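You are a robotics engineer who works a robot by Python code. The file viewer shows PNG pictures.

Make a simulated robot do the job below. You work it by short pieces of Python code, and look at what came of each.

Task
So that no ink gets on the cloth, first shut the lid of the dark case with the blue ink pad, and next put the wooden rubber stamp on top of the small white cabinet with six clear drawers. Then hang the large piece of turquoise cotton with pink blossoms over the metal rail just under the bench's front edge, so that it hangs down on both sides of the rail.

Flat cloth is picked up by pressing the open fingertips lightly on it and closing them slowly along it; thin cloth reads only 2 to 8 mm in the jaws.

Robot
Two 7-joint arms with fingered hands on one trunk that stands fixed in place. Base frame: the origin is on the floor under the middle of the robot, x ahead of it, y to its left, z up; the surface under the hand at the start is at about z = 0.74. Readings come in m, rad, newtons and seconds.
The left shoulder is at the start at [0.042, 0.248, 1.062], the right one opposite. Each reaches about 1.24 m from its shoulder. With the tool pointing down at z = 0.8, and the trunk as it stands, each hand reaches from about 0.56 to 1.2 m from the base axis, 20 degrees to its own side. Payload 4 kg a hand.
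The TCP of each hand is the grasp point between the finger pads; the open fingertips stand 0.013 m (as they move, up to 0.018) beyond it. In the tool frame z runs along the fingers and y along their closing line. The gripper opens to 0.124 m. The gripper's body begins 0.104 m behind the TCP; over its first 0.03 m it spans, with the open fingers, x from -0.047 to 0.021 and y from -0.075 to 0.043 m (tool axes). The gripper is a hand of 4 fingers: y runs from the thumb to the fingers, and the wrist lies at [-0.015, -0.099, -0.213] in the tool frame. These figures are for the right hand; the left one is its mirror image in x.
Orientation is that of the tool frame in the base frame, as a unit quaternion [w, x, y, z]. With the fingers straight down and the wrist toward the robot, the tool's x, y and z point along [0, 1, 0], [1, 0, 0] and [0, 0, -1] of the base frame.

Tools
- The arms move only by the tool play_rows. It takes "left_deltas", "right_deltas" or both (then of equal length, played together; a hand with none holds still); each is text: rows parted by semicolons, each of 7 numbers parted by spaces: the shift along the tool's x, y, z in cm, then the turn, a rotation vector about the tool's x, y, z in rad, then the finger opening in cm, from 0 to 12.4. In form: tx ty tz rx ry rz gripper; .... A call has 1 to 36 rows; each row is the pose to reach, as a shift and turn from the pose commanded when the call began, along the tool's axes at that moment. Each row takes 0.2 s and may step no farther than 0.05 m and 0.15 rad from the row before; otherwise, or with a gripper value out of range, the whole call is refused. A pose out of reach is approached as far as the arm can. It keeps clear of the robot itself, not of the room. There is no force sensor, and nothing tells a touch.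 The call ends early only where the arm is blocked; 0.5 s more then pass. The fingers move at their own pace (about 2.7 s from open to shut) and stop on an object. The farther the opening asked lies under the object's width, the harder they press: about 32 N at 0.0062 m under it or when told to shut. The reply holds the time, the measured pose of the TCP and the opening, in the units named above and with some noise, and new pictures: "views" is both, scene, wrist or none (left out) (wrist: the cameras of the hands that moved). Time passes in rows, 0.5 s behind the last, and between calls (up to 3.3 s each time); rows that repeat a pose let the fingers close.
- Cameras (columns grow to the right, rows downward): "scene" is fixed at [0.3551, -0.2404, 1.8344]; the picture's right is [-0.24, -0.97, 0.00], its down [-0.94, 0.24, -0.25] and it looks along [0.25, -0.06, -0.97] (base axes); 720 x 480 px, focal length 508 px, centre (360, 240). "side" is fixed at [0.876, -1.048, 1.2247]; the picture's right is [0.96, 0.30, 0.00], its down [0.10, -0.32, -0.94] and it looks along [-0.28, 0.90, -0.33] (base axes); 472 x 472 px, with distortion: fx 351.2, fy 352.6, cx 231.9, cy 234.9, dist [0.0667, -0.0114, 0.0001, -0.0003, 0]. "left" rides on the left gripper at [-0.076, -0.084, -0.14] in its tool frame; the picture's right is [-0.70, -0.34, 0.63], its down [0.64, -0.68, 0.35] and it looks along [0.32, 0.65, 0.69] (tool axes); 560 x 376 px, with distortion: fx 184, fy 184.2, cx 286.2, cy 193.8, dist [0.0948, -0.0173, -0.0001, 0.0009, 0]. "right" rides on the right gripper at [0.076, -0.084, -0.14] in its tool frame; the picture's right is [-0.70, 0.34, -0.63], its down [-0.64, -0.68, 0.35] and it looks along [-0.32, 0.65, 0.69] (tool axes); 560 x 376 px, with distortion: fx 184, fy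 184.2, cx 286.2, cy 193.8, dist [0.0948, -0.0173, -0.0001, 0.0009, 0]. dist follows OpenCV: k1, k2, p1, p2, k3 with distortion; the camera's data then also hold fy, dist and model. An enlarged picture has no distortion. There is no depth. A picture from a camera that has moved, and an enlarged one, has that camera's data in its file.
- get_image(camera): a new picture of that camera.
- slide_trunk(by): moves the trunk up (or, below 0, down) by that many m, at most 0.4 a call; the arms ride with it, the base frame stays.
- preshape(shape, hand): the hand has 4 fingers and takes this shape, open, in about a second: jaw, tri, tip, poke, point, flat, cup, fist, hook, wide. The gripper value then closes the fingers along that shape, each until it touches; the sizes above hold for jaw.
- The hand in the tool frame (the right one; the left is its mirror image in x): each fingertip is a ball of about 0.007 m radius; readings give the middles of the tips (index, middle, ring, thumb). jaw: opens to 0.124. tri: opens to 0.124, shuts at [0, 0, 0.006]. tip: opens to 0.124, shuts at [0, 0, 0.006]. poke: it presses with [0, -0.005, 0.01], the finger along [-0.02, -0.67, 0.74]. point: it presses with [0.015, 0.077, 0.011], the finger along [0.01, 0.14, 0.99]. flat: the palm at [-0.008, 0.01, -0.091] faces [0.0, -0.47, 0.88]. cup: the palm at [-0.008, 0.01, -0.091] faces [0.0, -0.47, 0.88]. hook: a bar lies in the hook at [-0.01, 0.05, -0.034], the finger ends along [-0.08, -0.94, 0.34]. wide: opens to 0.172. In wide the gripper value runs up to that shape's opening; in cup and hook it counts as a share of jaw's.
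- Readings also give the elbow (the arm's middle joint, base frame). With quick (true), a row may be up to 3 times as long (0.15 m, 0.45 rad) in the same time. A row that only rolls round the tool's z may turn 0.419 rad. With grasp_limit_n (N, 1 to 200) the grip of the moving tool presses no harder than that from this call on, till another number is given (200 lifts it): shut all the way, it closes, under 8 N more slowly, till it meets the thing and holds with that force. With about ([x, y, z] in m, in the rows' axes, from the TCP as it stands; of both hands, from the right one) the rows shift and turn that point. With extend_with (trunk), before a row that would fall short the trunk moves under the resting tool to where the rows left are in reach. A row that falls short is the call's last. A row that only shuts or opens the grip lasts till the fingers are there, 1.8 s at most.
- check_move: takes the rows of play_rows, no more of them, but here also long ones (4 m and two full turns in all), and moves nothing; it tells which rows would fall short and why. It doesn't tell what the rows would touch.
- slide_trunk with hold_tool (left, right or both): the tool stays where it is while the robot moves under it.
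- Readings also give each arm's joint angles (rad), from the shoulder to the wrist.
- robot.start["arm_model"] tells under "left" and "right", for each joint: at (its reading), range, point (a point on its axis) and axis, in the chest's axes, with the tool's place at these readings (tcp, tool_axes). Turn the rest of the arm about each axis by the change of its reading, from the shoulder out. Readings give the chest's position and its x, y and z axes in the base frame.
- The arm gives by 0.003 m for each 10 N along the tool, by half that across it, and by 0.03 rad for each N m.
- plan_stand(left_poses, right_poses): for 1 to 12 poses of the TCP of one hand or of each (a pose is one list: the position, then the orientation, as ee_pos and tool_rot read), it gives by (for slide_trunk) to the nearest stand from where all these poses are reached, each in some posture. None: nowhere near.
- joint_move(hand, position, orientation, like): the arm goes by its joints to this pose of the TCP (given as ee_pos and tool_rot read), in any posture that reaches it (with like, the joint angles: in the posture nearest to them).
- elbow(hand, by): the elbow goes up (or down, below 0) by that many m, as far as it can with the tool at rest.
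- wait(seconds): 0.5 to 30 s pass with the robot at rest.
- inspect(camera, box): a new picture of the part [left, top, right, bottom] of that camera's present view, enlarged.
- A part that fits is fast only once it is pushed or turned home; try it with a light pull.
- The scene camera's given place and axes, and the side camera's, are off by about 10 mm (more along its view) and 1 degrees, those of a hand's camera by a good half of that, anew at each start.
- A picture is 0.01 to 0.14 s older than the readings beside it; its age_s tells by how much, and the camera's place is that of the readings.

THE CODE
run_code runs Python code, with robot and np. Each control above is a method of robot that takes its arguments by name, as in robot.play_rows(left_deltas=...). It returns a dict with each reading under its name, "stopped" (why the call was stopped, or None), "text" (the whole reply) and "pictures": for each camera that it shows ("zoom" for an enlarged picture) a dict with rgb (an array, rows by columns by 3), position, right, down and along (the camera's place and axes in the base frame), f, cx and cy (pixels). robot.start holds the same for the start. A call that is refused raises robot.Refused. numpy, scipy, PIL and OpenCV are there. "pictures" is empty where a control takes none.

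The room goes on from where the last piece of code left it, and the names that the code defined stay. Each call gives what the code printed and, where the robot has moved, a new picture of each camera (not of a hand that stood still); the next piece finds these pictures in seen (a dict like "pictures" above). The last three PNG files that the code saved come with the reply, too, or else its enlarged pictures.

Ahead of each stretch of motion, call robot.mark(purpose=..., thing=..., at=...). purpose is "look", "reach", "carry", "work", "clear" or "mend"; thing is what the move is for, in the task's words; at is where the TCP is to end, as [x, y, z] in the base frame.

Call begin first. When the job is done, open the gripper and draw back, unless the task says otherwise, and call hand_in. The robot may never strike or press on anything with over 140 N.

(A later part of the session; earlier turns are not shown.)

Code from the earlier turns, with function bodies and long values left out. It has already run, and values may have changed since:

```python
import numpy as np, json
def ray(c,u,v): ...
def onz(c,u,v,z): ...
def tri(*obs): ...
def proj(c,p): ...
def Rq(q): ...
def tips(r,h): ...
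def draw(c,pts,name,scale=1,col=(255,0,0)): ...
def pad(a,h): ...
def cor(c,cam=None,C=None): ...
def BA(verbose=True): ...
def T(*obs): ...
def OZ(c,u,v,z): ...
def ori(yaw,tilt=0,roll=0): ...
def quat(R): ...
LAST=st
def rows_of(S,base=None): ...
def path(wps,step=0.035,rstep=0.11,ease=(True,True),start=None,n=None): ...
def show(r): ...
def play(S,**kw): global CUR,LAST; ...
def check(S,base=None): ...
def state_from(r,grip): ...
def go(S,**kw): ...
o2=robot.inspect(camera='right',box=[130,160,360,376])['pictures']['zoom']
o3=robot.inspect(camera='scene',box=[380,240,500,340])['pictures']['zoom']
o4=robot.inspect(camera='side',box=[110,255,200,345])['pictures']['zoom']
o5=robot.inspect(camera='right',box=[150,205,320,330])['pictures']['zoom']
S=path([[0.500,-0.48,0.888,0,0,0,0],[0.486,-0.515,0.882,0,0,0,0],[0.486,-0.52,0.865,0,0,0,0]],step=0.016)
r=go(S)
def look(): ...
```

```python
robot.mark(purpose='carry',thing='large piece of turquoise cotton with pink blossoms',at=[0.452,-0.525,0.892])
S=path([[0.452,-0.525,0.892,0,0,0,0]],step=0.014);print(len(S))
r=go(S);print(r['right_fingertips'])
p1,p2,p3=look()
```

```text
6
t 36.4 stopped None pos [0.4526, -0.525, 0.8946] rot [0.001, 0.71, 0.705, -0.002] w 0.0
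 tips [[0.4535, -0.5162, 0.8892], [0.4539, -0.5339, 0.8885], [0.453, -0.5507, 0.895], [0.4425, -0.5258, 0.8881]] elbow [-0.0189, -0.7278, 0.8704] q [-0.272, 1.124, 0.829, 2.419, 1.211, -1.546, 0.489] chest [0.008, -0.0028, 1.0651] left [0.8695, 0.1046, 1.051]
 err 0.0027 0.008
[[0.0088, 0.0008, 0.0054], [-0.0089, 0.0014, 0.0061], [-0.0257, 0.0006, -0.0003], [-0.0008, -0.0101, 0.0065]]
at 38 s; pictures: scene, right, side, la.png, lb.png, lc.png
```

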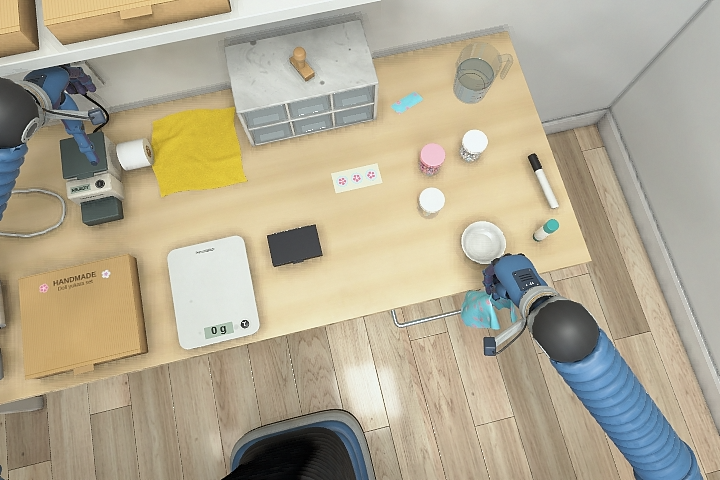

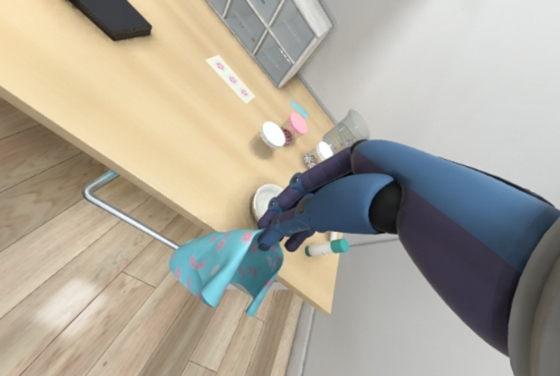

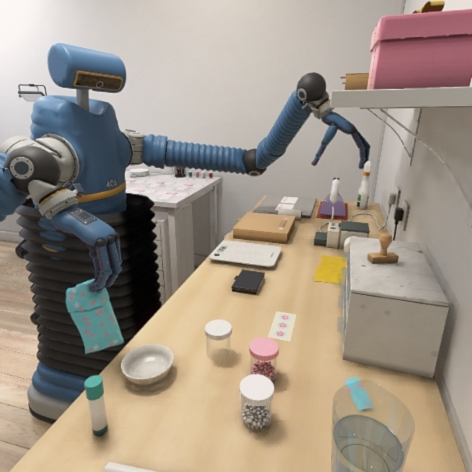

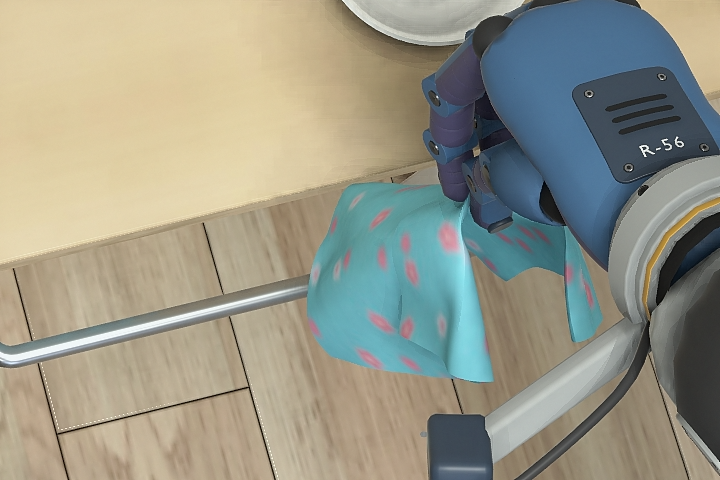

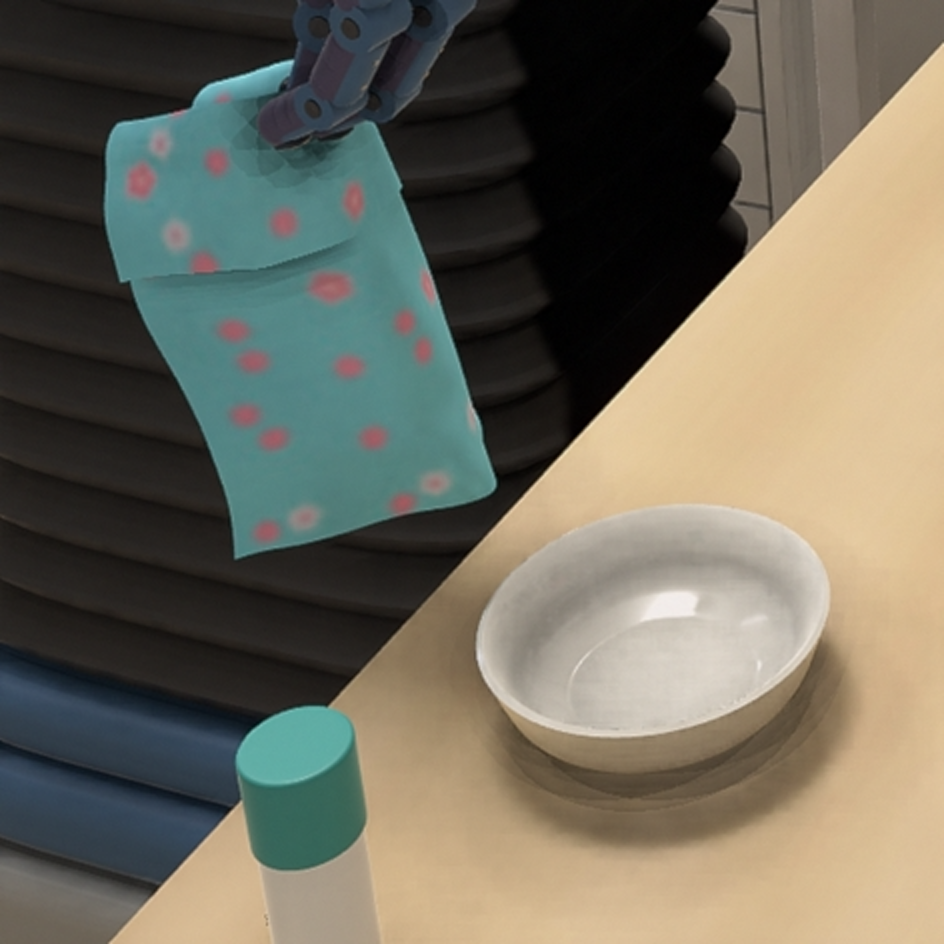

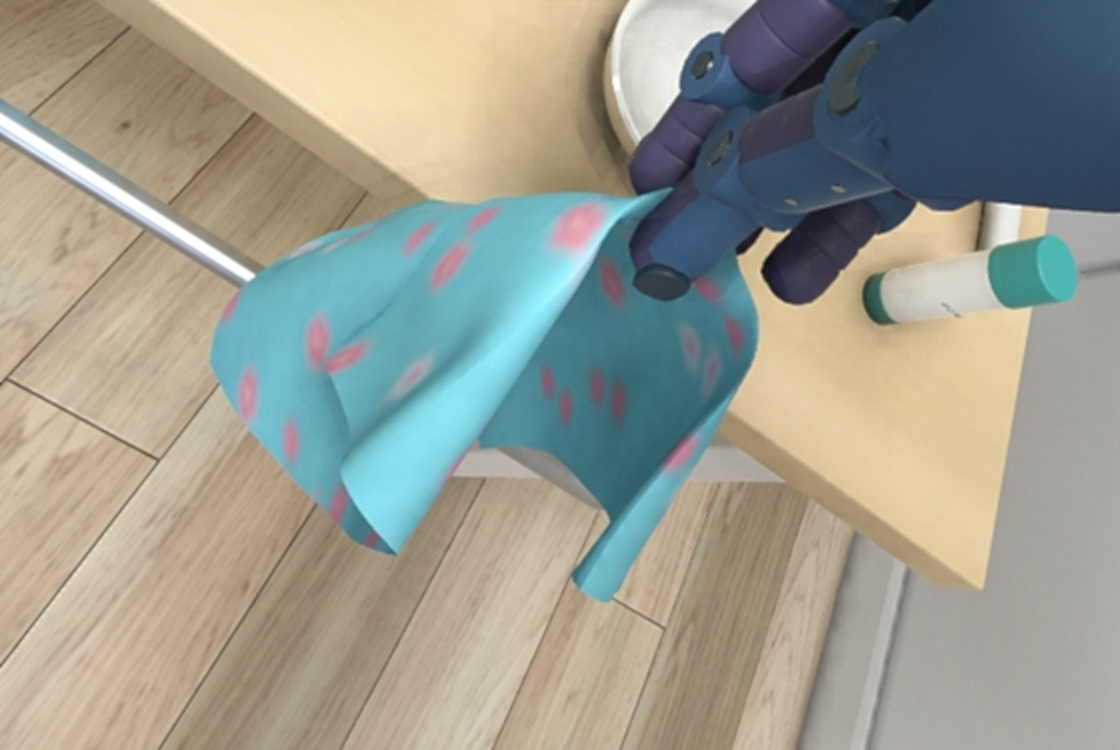

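```python
print('BR corner',T((p2,235/2,558/2),(p3,480/2,446/2),(p1,506,280)))
print('BL corner',T((p1,326,354),(p3,213/2,365/2)))
print('spine hem',T((p1,352,184),(p2,496/2,487/2)))
print('white hem',T((p1,357,199),(p2,473/2,418/2)))
print('fold R end',T((p1,585,340),(p2,115/2,128/2),(p3,595/2,595/2)))
print('fold L end',T((p1,493,381),(p3,396/2,553/2)))
print('pink R',T((p2,274/2,438/2),(p3,547/2,383/2)),T((p2,245/2,415/2),(p3,566/2,408/2)))
for z in (0.745,):
    print([OZ(p1,u,v,z).tolist() for u,v in [(326,354),(309,320),(308,280),(325,240),(352,184),(390,183),(440,186),(506,280)]])
```

```text
BR corner (array([ 0.4237, -0.5626,  0.7515]), [0.0017, 0.0022, 0.0012])
BL corner (array([ 0.4147, -0.4911,  0.7047]), [0.0021, 0.0021])
spine hem (array([ 0.4774, -0.5105,  0.7507]), [0.0003, 0.0003])
white hem (array([ 0.4686, -0.5056,  0.7712]), [0.0003, 0.0003])
fold R end (array([ 0.3886, -0.5443,  0.8817]), [0.0011, 0.0006, 0.0017])
fold L end (array([ 0.3803, -0.5006,  0.9066]), [0.0005, 0.0005])
pink R (array([ 0.4383, -0.5558,  0.7923]), [0.0011, 0.0011]) (array([ 0.433 , -0.5599,  0.802 ]), [0.0011, 0.0011])
[[0.4113, -0.4808, 0.745], [0.4266, -0.4779, 0.745], [0.4428, -0.4822, 0.745], [0.4574, -0.4941, 0.745], [0.4777, -0.5121, 0.745], [0.4743, -0.528, 0.745], [0.4681, -0.5484, 0.745], [0.4232, -0.5637, 0.745]]
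at 38 s; pictures: none, as the robot has not moved
```

```python
robot.mark(purpose='work',thing='large piece of turquoise cotton with pink blossoms',at=[0.55,-0.495,0.818])
S=path([[0.449,-0.515,0.868,0,0,0,0],[0.462,-0.505,0.848,0,-3,0,0],[0.505,-0.498,0.842,0,-10,0,0],[0.55,-0.495,0.818,0,-20,0,0]],step=0.014);print(len(S))
r=go(S);print(r['right_fingertips'])
p1,p2,p3=look()
```

```text
14
t 41.1 stopped None pos [0.5504, -0.4955, 0.8196] rot [-0.124, 0.697, 0.695, -0.127] w 0.0
 tips [[0.5493, -0.4864, 0.8146], [0.5496, -0.5044, 0.8134], [0.551, -0.5212, 0.8198], [0.5387, -0.4963, 0.817]] elbow [0.1228, -0.7567, 1.1469] q [-0.328, 1.763, 0.375, 2.131, 1.459, -1.155, 0.691] chest [0.0065, -0.0026, 1.0659] left [0.8695, 0.1047, 1.051]
 err 0.0017 0.009
[[0.0091, 0.0007, 0.005], [-0.0089, 0.0014, 0.0061], [-0.0257, 0.0006, -0.0003], [-0.0008, -0.0101, 0.0065]]
at 42 s; pictures: scene, right, side, la.png, lb.png, lc.png
```

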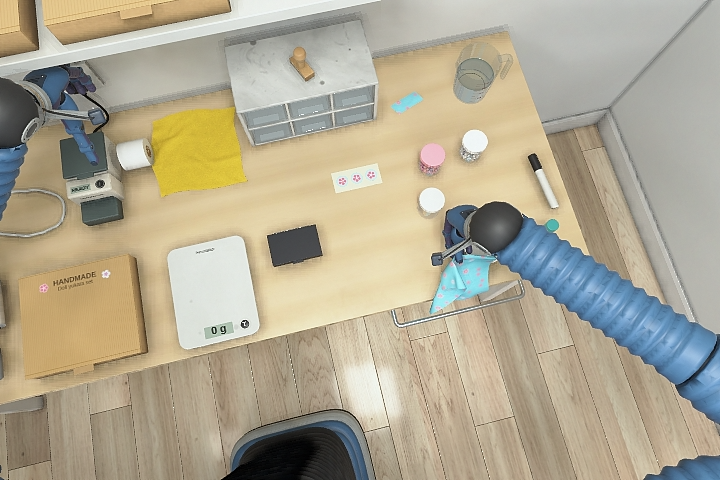

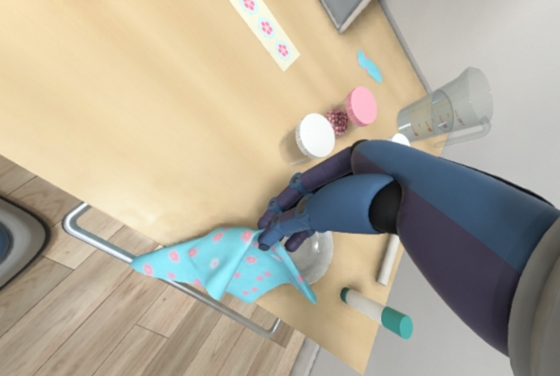

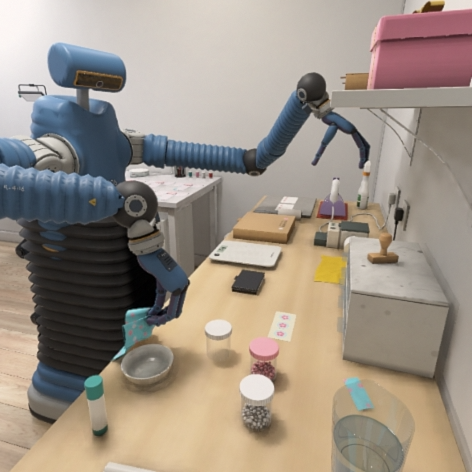

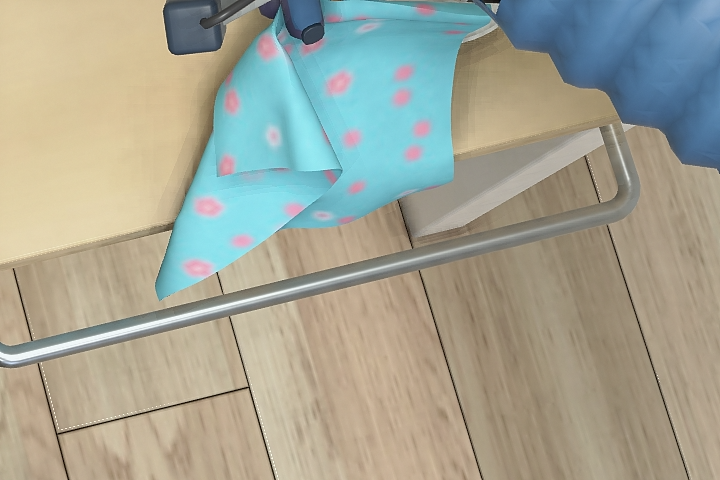

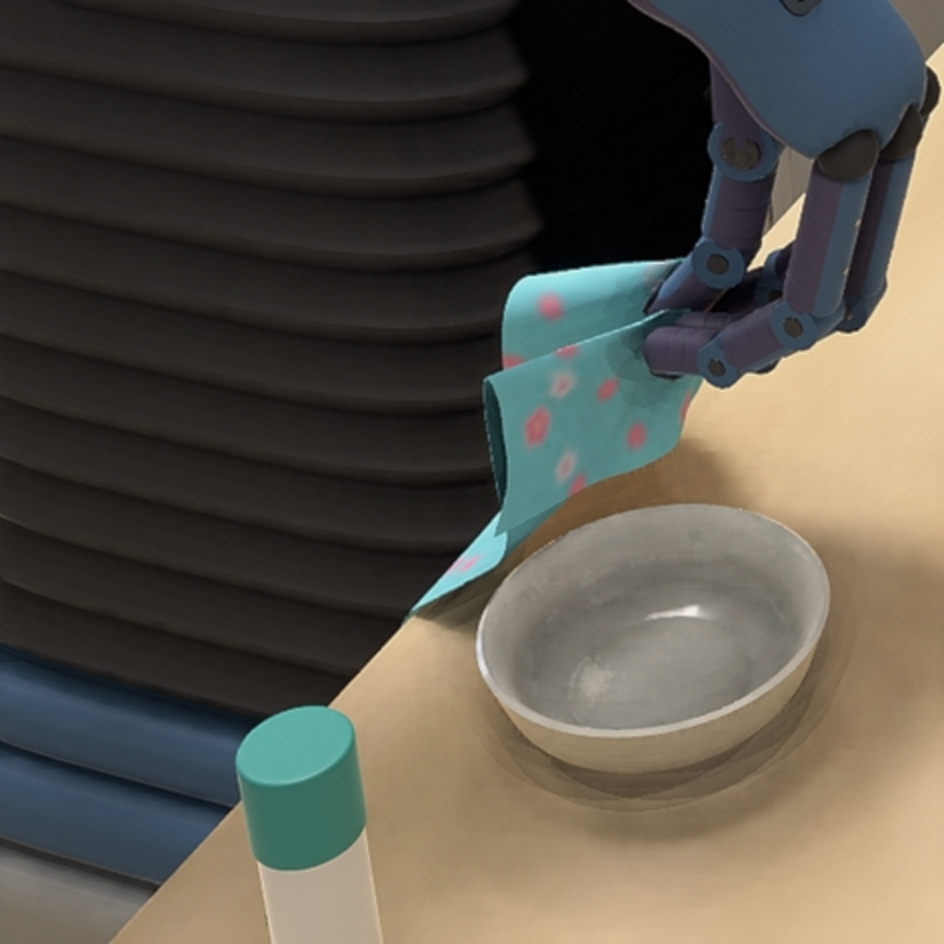

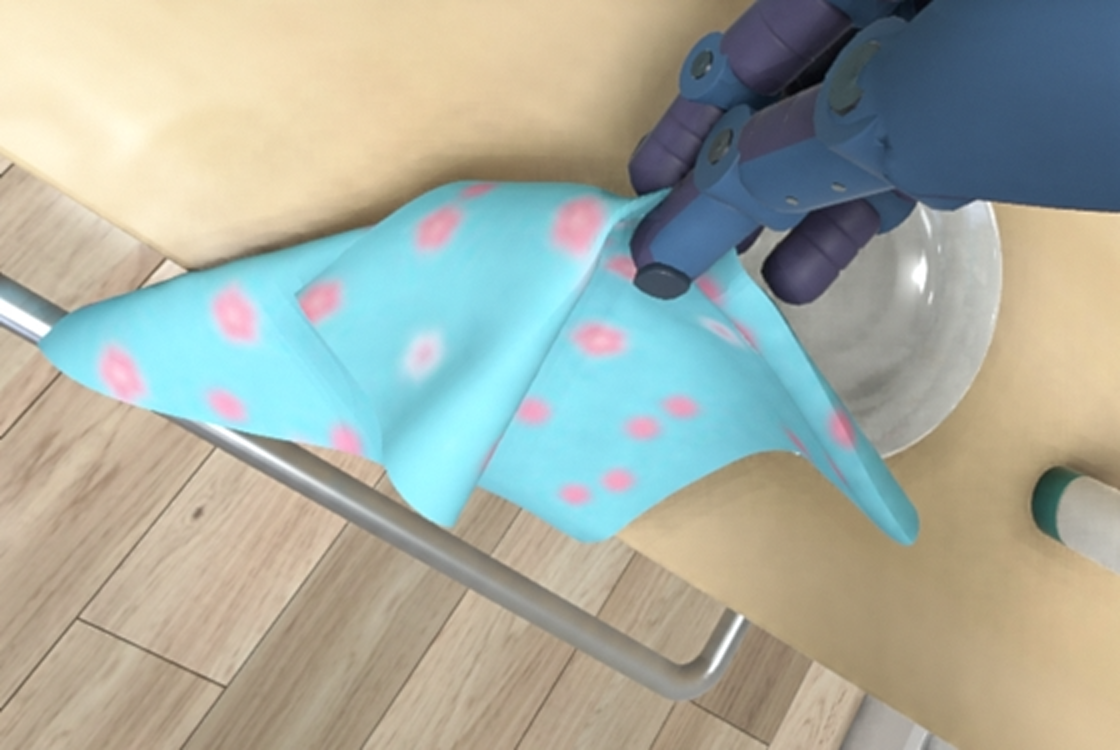

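```python
print('BL corner',T((p1,160,300),(p3,40/2,347/2)))
print('L pinks',T((p1,198,268),(p3,121/2,374/2)),T((p1,208,206),(p3,235/2,315/2)),T((p1,241,241),(p3,227/2,405/2)),T((p1,294,209),(p3,346/2,440/2)))
print('flap L corner',T((p1,217,176),(p3,296/2,293/2)))
print('fold L end',T((p1,341,170),(p3,447/2,525/2)))
print('R pinks',T((p1,413,153),(p3,574/2,495/2)),T((p1,422,129),(p3,618/2,481/2)))
print('fold R end',T((p2,484/2,380/2),(p3,912/2,540/2)))
print([OZ(p1,u,v,0.71).tolist() for u,v in [(452,183),(400,200),(340,226),(280,228)]])
```

```text
BL corner (array([ 0.4511, -0.4236,  0.7204]), [0.0005, 0.0005])
L pinks (array([ 0.459 , -0.4395,  0.7399]), [0.0002, 0.0002]) (array([ 0.4818, -0.448 ,  0.755 ]), [0.0002, 0.0002]) (array([ 0.4651, -0.4596,  0.7461]), [0.0006, 0.0006]) (array([ 0.4723, -0.4834,  0.7541]), [0.0004, 0.0004])
flap L corner (array([ 0.4923, -0.4538,  0.7624]), [0.0003, 0.0003])
fold L end (array([ 0.4784, -0.496 ,  0.8008]), [0.0005, 0.0005])
R pinks (array([ 0.4849, -0.5422,  0.7435]), [0.0005, 0.0005]) (array([ 0.4935, -0.5475,  0.7493]), [0.0007, 0.0007])
fold R end (array([ 0.5207, -0.5642,  0.8336]), [0.0013, 0.0013])
[[0.4716, -0.5639, 0.71], [0.4697, -0.5394, 0.71], [0.4649, -0.5104, 0.71], [0.4702, -0.4845, 0.71]]
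at 42 s; pictures: none, as the robot has not moved
```

```python
robot.mark(purpose='work',thing='large piece of turquoise cotton with pink blossoms',at=[0.552,-0.495,0.812])
S=path([[0.552,-0.495,0.812,-35,-18,-15,0]],step=0.014,rstep=0.1);print(len(S))
r=go(S);print(r['right_fingertips'])
p1,p2,p3=look()
```

```text
9
t 44.7 stopped None pos [0.5519, -0.4955, 0.8144] rot [-0.078, 0.86, 0.467, -0.19] w 0.0
 tips [[0.5549, -0.4885, 0.8073], [0.5462, -0.5039, 0.8106], [0.5399, -0.5172, 0.821], [0.5411, -0.4909, 0.8118]] elbow [0.1947, -0.7159, 1.2292] q [-0.436, 1.995, 0.377, 2.149, 1.346, -1.34, 1.358] chest [0.0083, -0.0032, 1.0662] left [0.8694, 0.1047, 1.0511]
 err 0.0025 0.011
[[0.0091, 0.0007, 0.005], [-0.0089, 0.0014, 0.0061], [-0.0257, 0.0006, -0.0003], [-0.0008, -0.0101, 0.0065]]
at 45 s; pictures: scene, right, side, la.png, lb.png, lc.png
```

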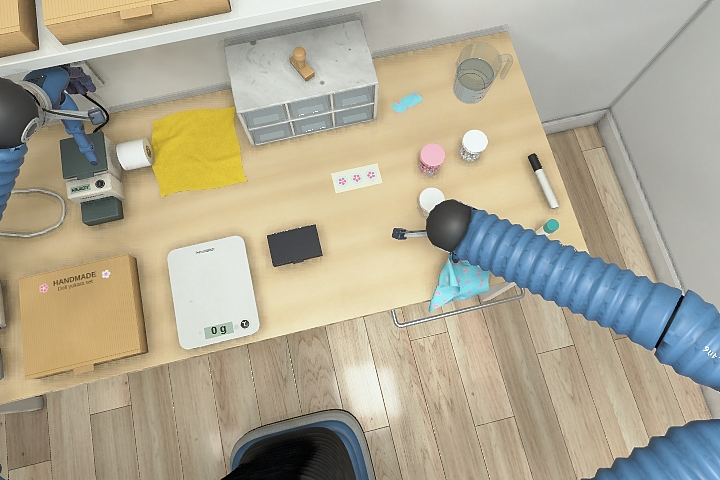

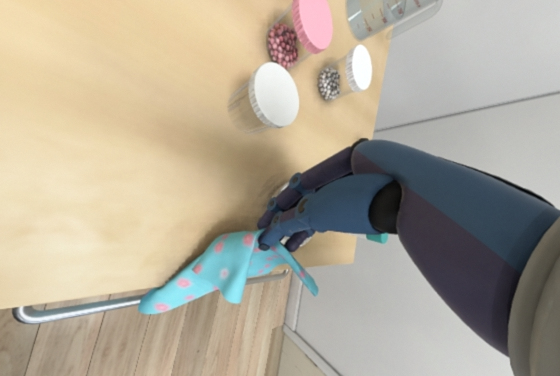

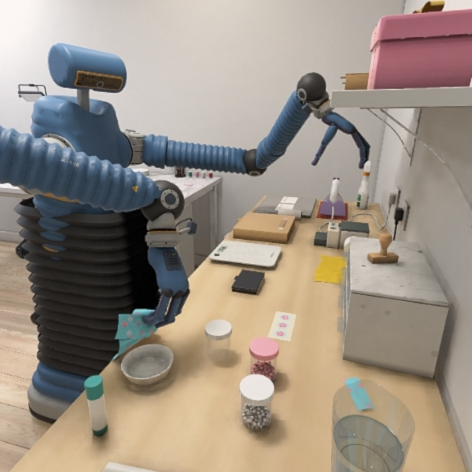

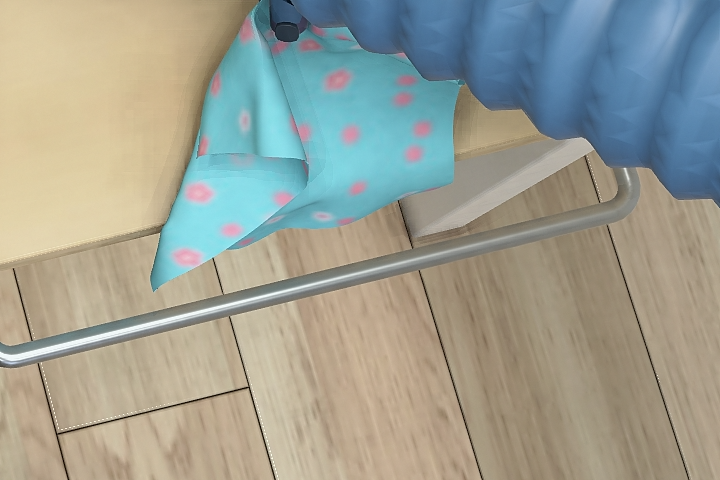

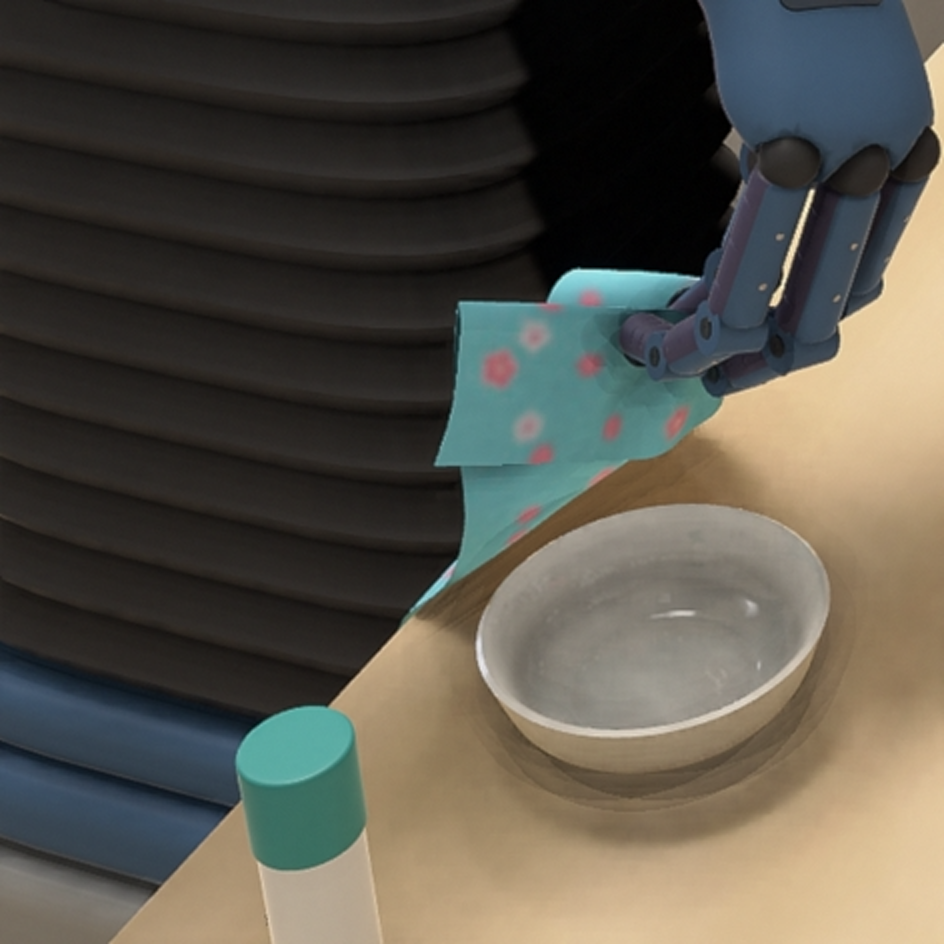

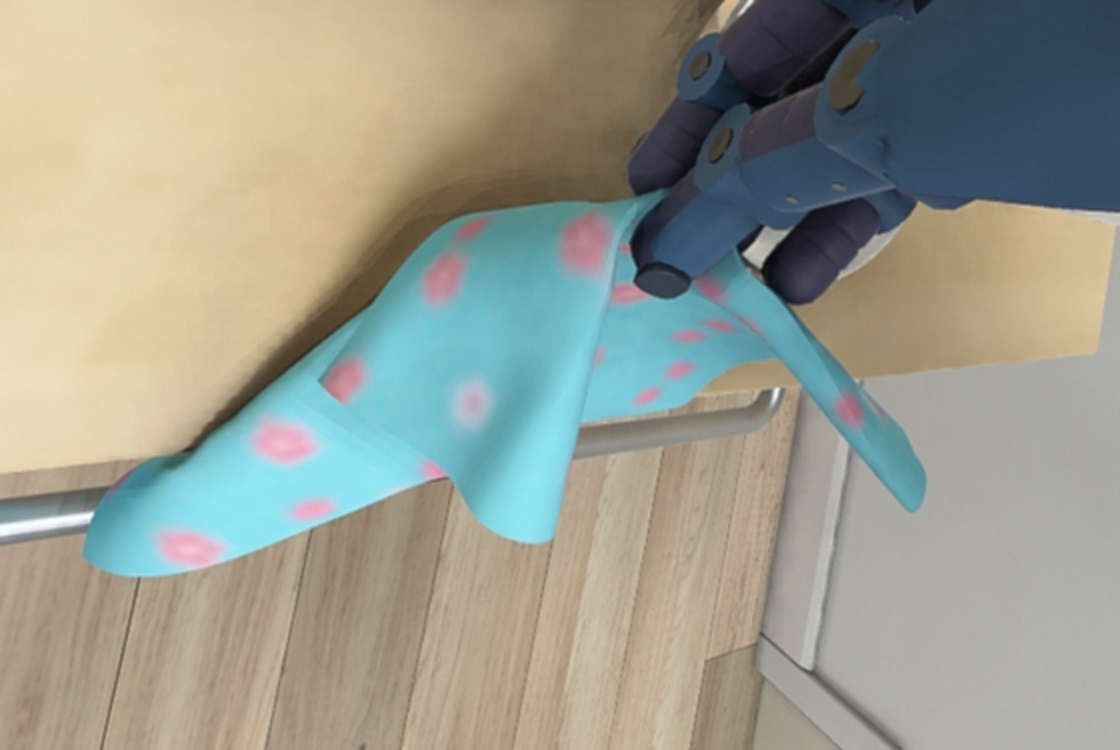

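```python
robot.mark(purpose='carry',thing='large piece of turquoise cotton with pink blossoms',at=[0.50,-0.50,0.795])
S=path([[0.522,-0.497,0.811,-33,-15,-10,0],[0.500,-0.50,0.795,-30,-10,-5,0]],step=0.009,rstep=0.06);print(len(S))
r=go(S);print(r['right_fingertips'])
p1,p2,p3=look()
```

```text
9
t 47.2 stopped None pos [0.5022, -0.4997, 0.797] rot [-0.052, 0.86, 0.5, -0.087] w 0.0
 tips [[0.5062, -0.4921, 0.7911], [0.4978, -0.5081, 0.7916], [0.4903, -0.5223, 0.7997], [0.4919, -0.4954, 0.7925]] elbow [0.0773, -0.7673, 1.0587] q [-0.206, 1.574, 0.276, 2.335, 1.037, -1.47, 1.292] chest [0.0063, -0.0031, 1.0677] left [0.8696, 0.1048, 1.051]
 err 0.003 0.012
[[0.0091, 0.0007, 0.005], [-0.0089, 0.0014, 0.0061], [-0.0257, 0.0006, -0.0003], [-0.0008, -0.0101, 0.0065]]
at 48 s; pictures: scene, right, side, la.png, lb.png, lc.png
```

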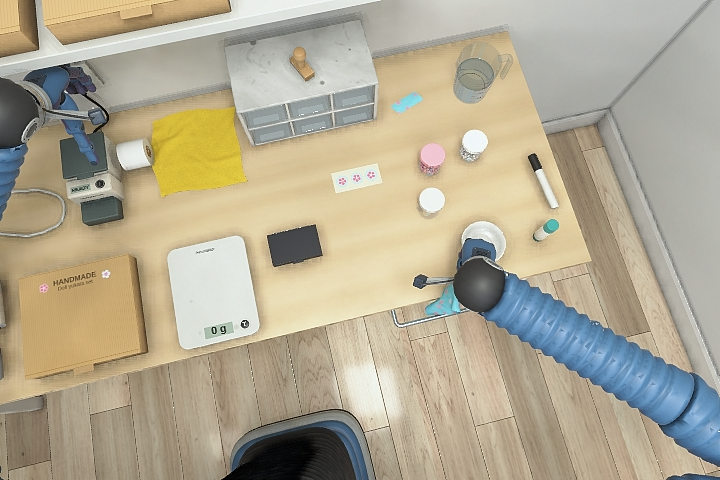

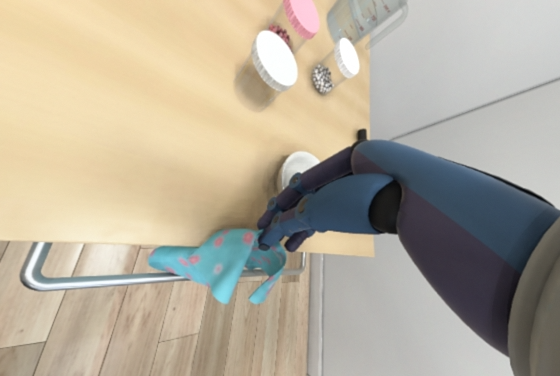

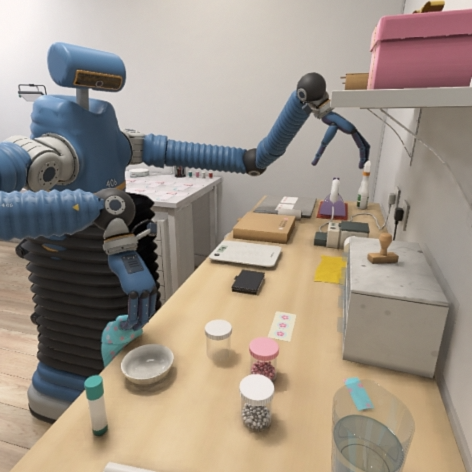

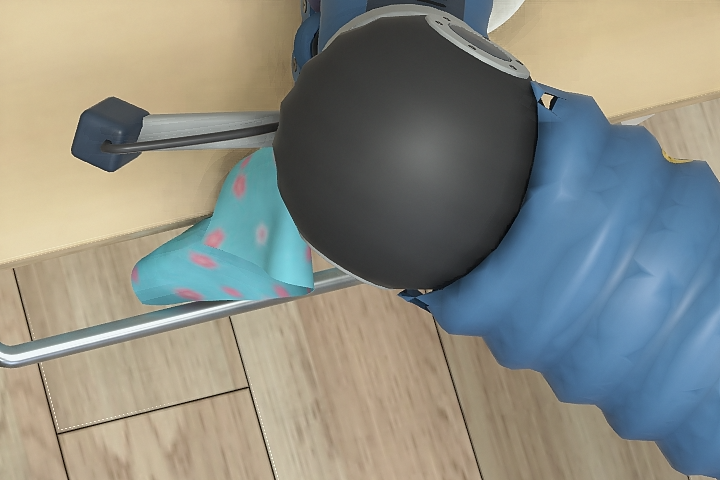

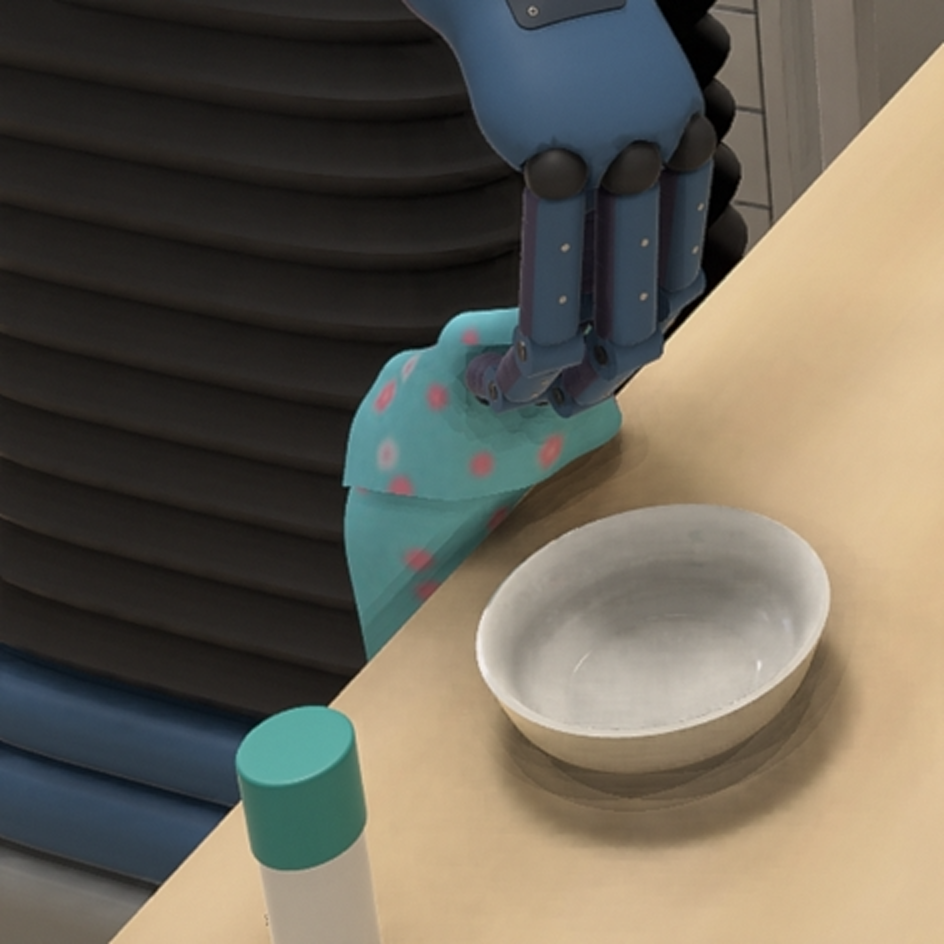

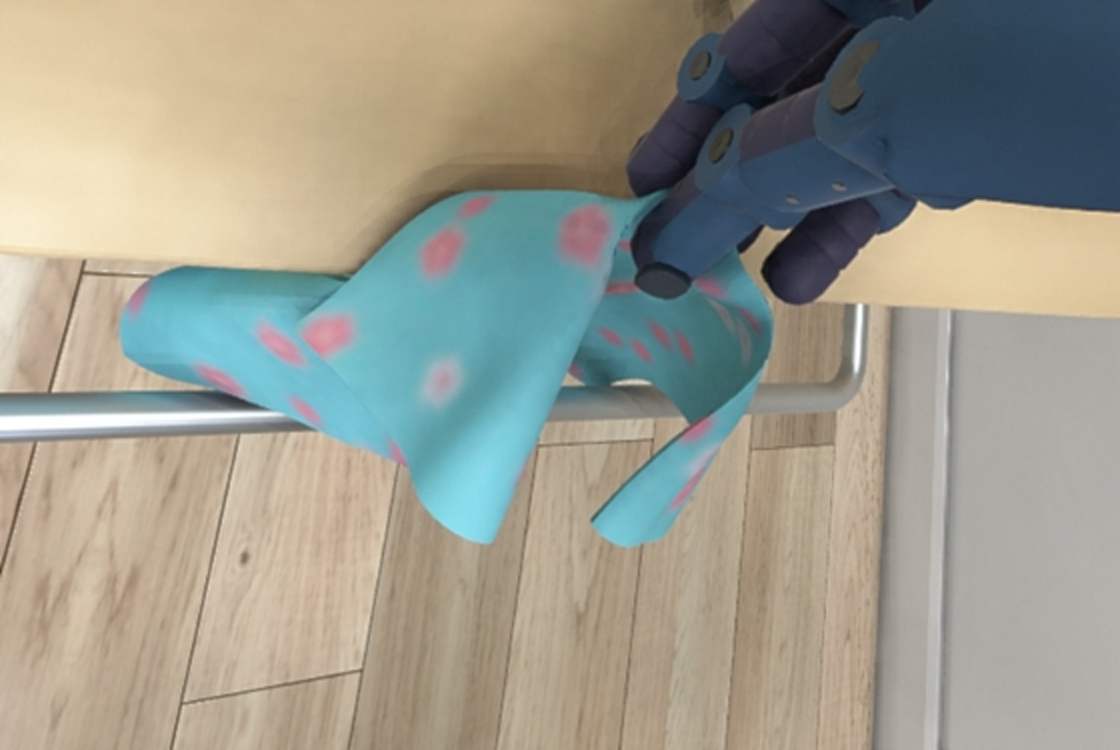

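```python
print('BL',T((p1,140,304),(p3,125/2,353/2)))
print('pinks',T((p1,134,276),(p3,138/2,297/2)),T((p1,189,294),(p3,219/2,381/2)),T((p1,203,260),(p3,281/2,344/2)),T((p1,231,292),(p3,305/2,411/2)),T((p1,281,291),(p3,398/2,455/2)))
print('fold L end',T((p1,313,293),(p3,487/2,543/2)))
q1=robot.inspect(camera='right',box=[225,235,310,310])['pictures']['zoom'];q1['cam']='right'
q2=robot.inspect(camera='right',box=[140,235,225,300])['pictures']['zoom'];q2['cam']='right'
print(cor(q1)['position'])
```

```text
BL (array([ 0.4569, -0.4253,  0.654 ]), [0.0007, 0.0007])
pinks (array([ 0.4702, -0.4258,  0.6526]), [0.0002, 0.0002]) (array([ 0.454 , -0.4431,  0.6818]), [0.0003, 0.0003]) (array([ 0.4651, -0.4494,  0.7054]), [0.0007, 0.0007]) (array([ 0.4494, -0.4591,  0.6978]), [0.0008, 0.0008]) (array([ 0.4432, -0.4759,  0.7182]), [0.0004, 0.0004])
fold L end (array([ 0.4363, -0.4796,  0.7629]), [0.0009, 0.0009])
[ 0.49226205 -0.39813944  0.94376579]
at 48 s; pictures: 132_zoom.png, 133_zoom.png
```

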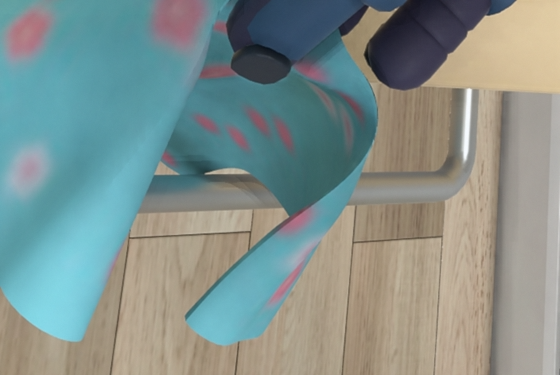

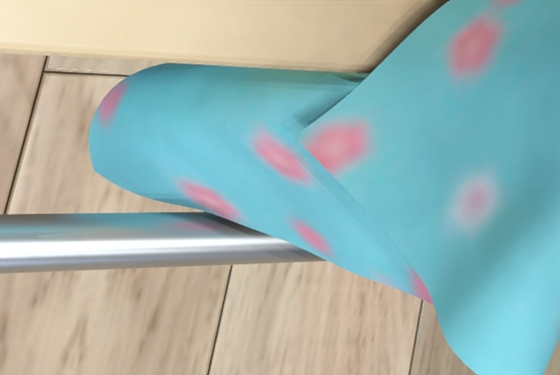

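```python
robot.mark(purpose='carry',thing='large piece of turquoise cotton with pink blossoms',at=[0.438,-0.515,0.74])
S=path([[0.470,-0.506,0.774,-24,-4,-2,0],[0.448,-0.512,0.752,-18,0,0,0],[0.438,-0.515,0.738,-15,0,0,0]],step=0.011,rstep=0.06);print(len(S))
r=go(S);print(r['right_fingertips'])
def look():
    a=robot.inspect(camera='scene',box=[405,270,535,365])['pictures']['zoom'];a['cam']='scene'
    b=robot.inspect(camera='side',box=[20,300,160,440])['pictures']['zoom'];b['cam']='side'
    c=robot.inspect(camera='right',box=[130,170,350,340])['pictures']['zoom'];c['cam']='right'
    draw(cor(a),[],'la.png',scale=1);draw(cor(b),[[0.4445,y,0.68] for y in np.arange(-0.42,-0.62,-0.04)],'lb.png',scale=2);draw(cor(c),[],'lc.png',scale=2)
    return a,b,c
p1,p2,p3=look()
```

```text
11
t 50.0 stopped None pos [0.4382, -0.5144, 0.7385] rot [0.0, 0.796, 0.606, -0.003] w 0.0
 tips [[0.4415, -0.5036, 0.7329], [0.4383, -0.5218, 0.7327], [0.4319, -0.5393, 0.7389], [0.4295, -0.5118, 0.7319]] elbow [-0.0856, -0.6983, 0.8323] q [-0.464, 1.007, 0.602, 2.468, 0.759, -1.396, 0.756] chest [0.0066, -0.0028, 1.0663] left [0.8695, 0.1047, 1.051]
 err 0.0008 0.01
[[0.0113, 0.0003, 0.0055], [-0.0071, 0.0021, 0.0058], [-0.0257, 0.0006, -0.0003], [0.0002, -0.009, 0.0066]]
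at 50 s; pictures: scene, right, side, la.png, lb.png, lc.png
```

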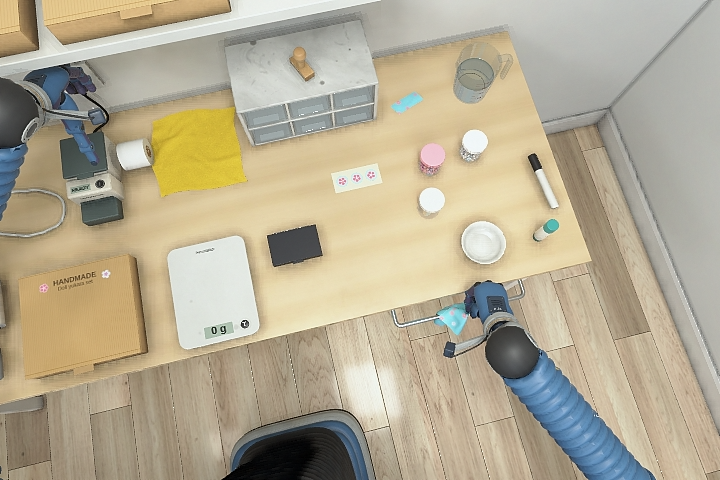

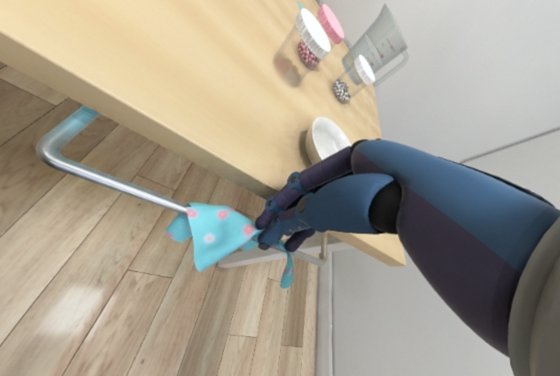

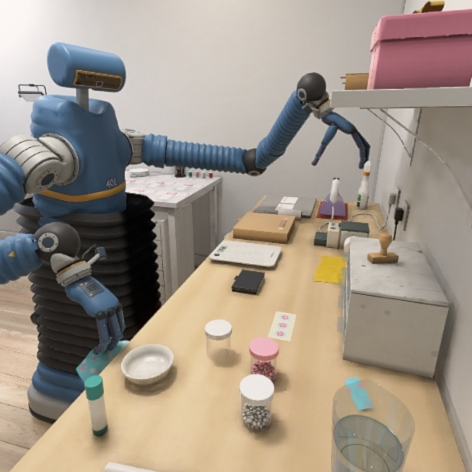

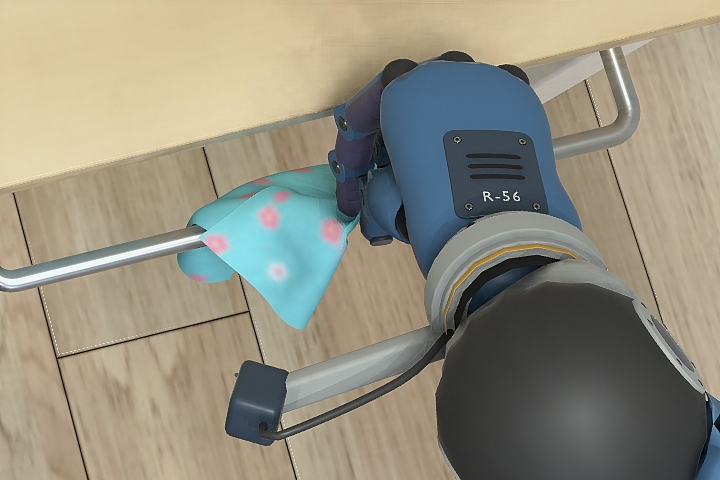

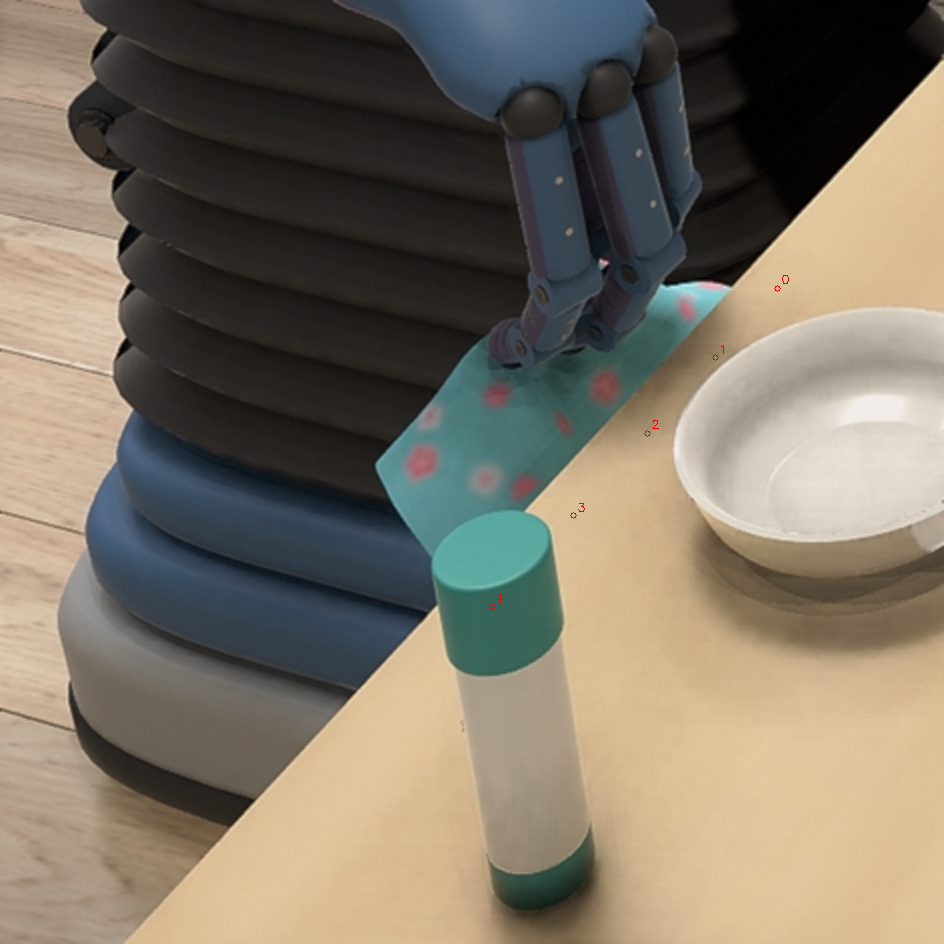

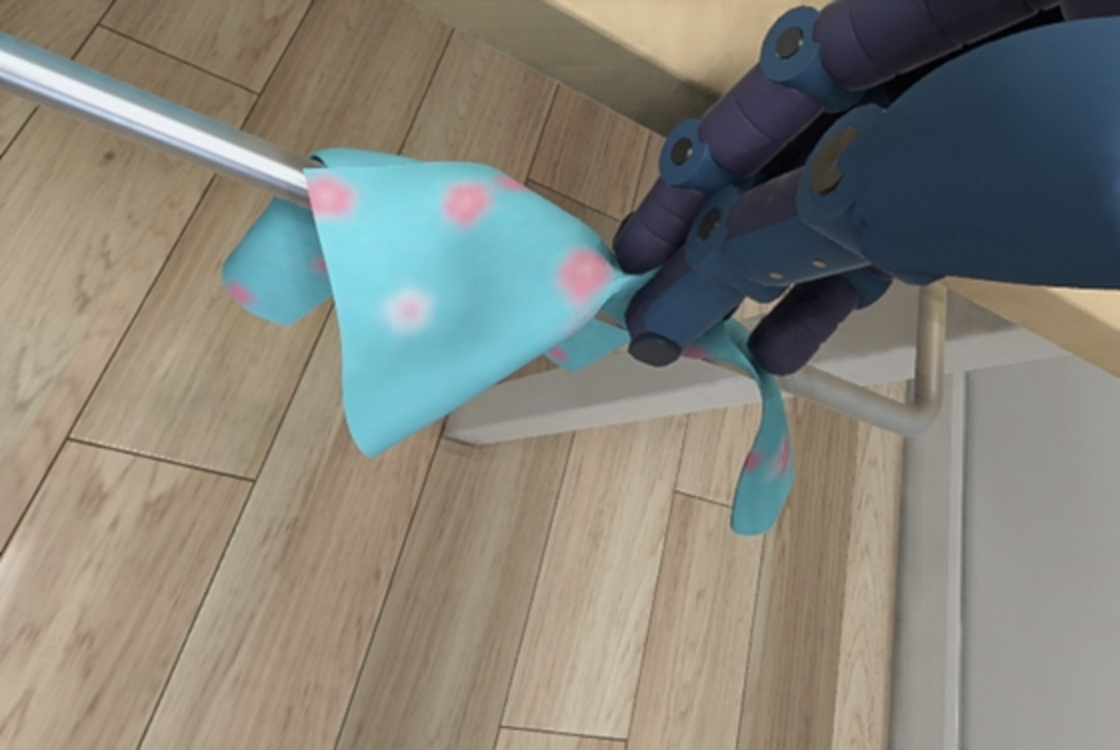

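```python
print('hem pink',T((p1,198,279),(p3,238/2,293/2)),'hem corner',T((p1,222,282),(p3,287/2,324/2)))
print('flap L corner',T((p1,199,236),(p3,305/2,169/2)),'fold L',T((p1,303,329),(p3,371/2,457/2)))
print('fold R',T((p2,377/2,467/2),(p3,750/2,533/2)))
cands={}
for name,w in dict(a=[[0.412,-0.52,0.722,-10,0,0,0],[0.396,-0.523,0.692,-6,0,0,0],[0.400,-0.523,0.668,-5,0,0,0]],
                   b=[[0.412,-0.522,0.722,-8,-3,0,0],[0.396,-0.526,0.692,-3,-3,0,0],[0.400,-0.526,0.668,0,0,0,0]]).items():
    S=path(w,step=0.011,rstep=0.06);cands[name]=S
    print(name,len(S),robot.check_move(right_deltas=rows_of(S))['text'])
```

```text
hem pink (array([ 0.4303, -0.4485,  0.6318]), [0.0006, 0.0006]) hem corner (array([ 0.4266, -0.4606,  0.6314]), [0.0021, 0.0021])
flap L corner (array([ 0.4448, -0.4439,  0.6908]), [0.0005, 0.0005]) fold L (array([ 0.3942, -0.4741,  0.7051]), [0.0006, 0.0006])
fold R (array([ 0.397 , -0.5643,  0.7067]), [0.0012, 0.0012])
a 11 every row is in reach
right fingertips at the last pose, as now bent (base frame): [[0.4, -0.513, 0.666], [0.4, -0.531, 0.665], [0.397, -0.549, 0.671], [0.39, -0.523, 0.665]]
b 11 every row is in reach
right fingertips at the last pose, as now bent (base frame): [[0.399, -0.516, 0.666], [0.401, -0.534, 0.665], [0.399, -0.552, 0.671], [0.39, -0.527, 0.665]]
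at 50 s; pictures: scene, side
```

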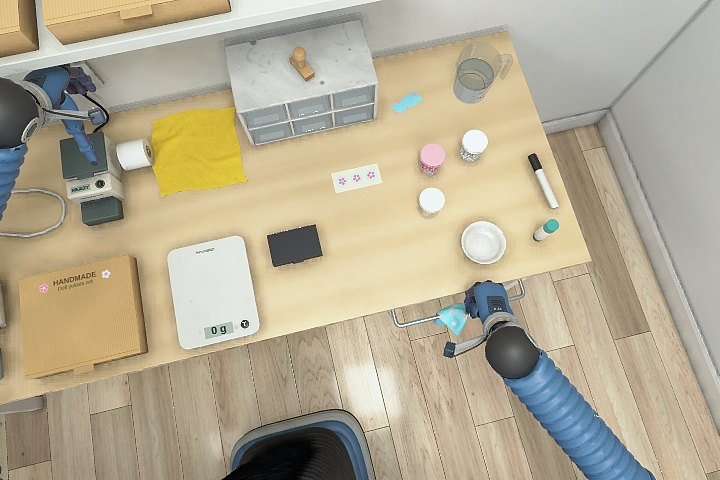

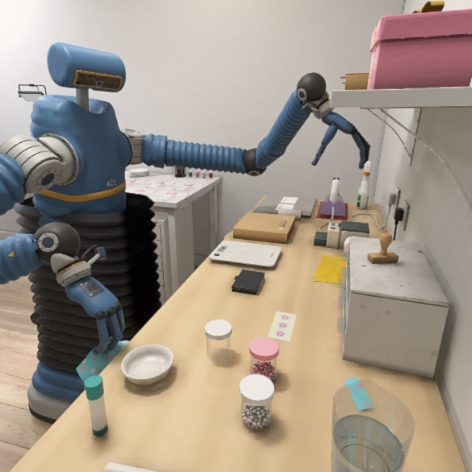

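```python
print('DIP',T((p1,334,166),(p3,682/2,152/2)),'PIP',T((p1,342,123),(p3,790/2,42/2)))
robot.mark(purpose='carry',thing='large piece of turquoise cotton with pink blossoms',at=[0.402,-0.521,0.696])
S=path([[0.416,-0.519,0.722,-10,0,0,0],[0.402,-0.521,0.696,-6,0,0,0]],step=0.011,rstep=0.06);print(len(S))
r=go(S);print(r['right_fingertips'])
p1,p2,p3=look()
```

```text
DIP (array([ 0.4547, -0.497 ,  0.7512]), [0.001, 0.001]) PIP (array([ 0.4687, -0.4984,  0.7793]), [0.0007, 0.0007])
8
t 52.1 stopped None pos [0.4024, -0.5214, 0.6992] rot [-0.003, 0.746, 0.666, -0.003] w 0.0
 tips [[0.4039, -0.5102, 0.6937], [0.4036, -0.5287, 0.6934], [0.4001, -0.547, 0.6995], [0.3934, -0.5202, 0.6927]] elbow [-0.1493, -0.6642, 0.8155] q [-0.597, 0.888, 0.667, 2.463, 0.803, -1.248, 0.501] chest [0.0063, -0.0027, 1.0663] left [0.8696, 0.1047, 1.0509]
 err 0.0032 0.012
[[0.0113, 0.0003, 0.0055], [-0.0071, 0.0021, 0.0058], [-0.0257, 0.0006, -0.0003], [0.0002, -0.009, 0.0066]]
at 53 s; pictures: scene, right, side, la.png, lb.png, lc.png
```

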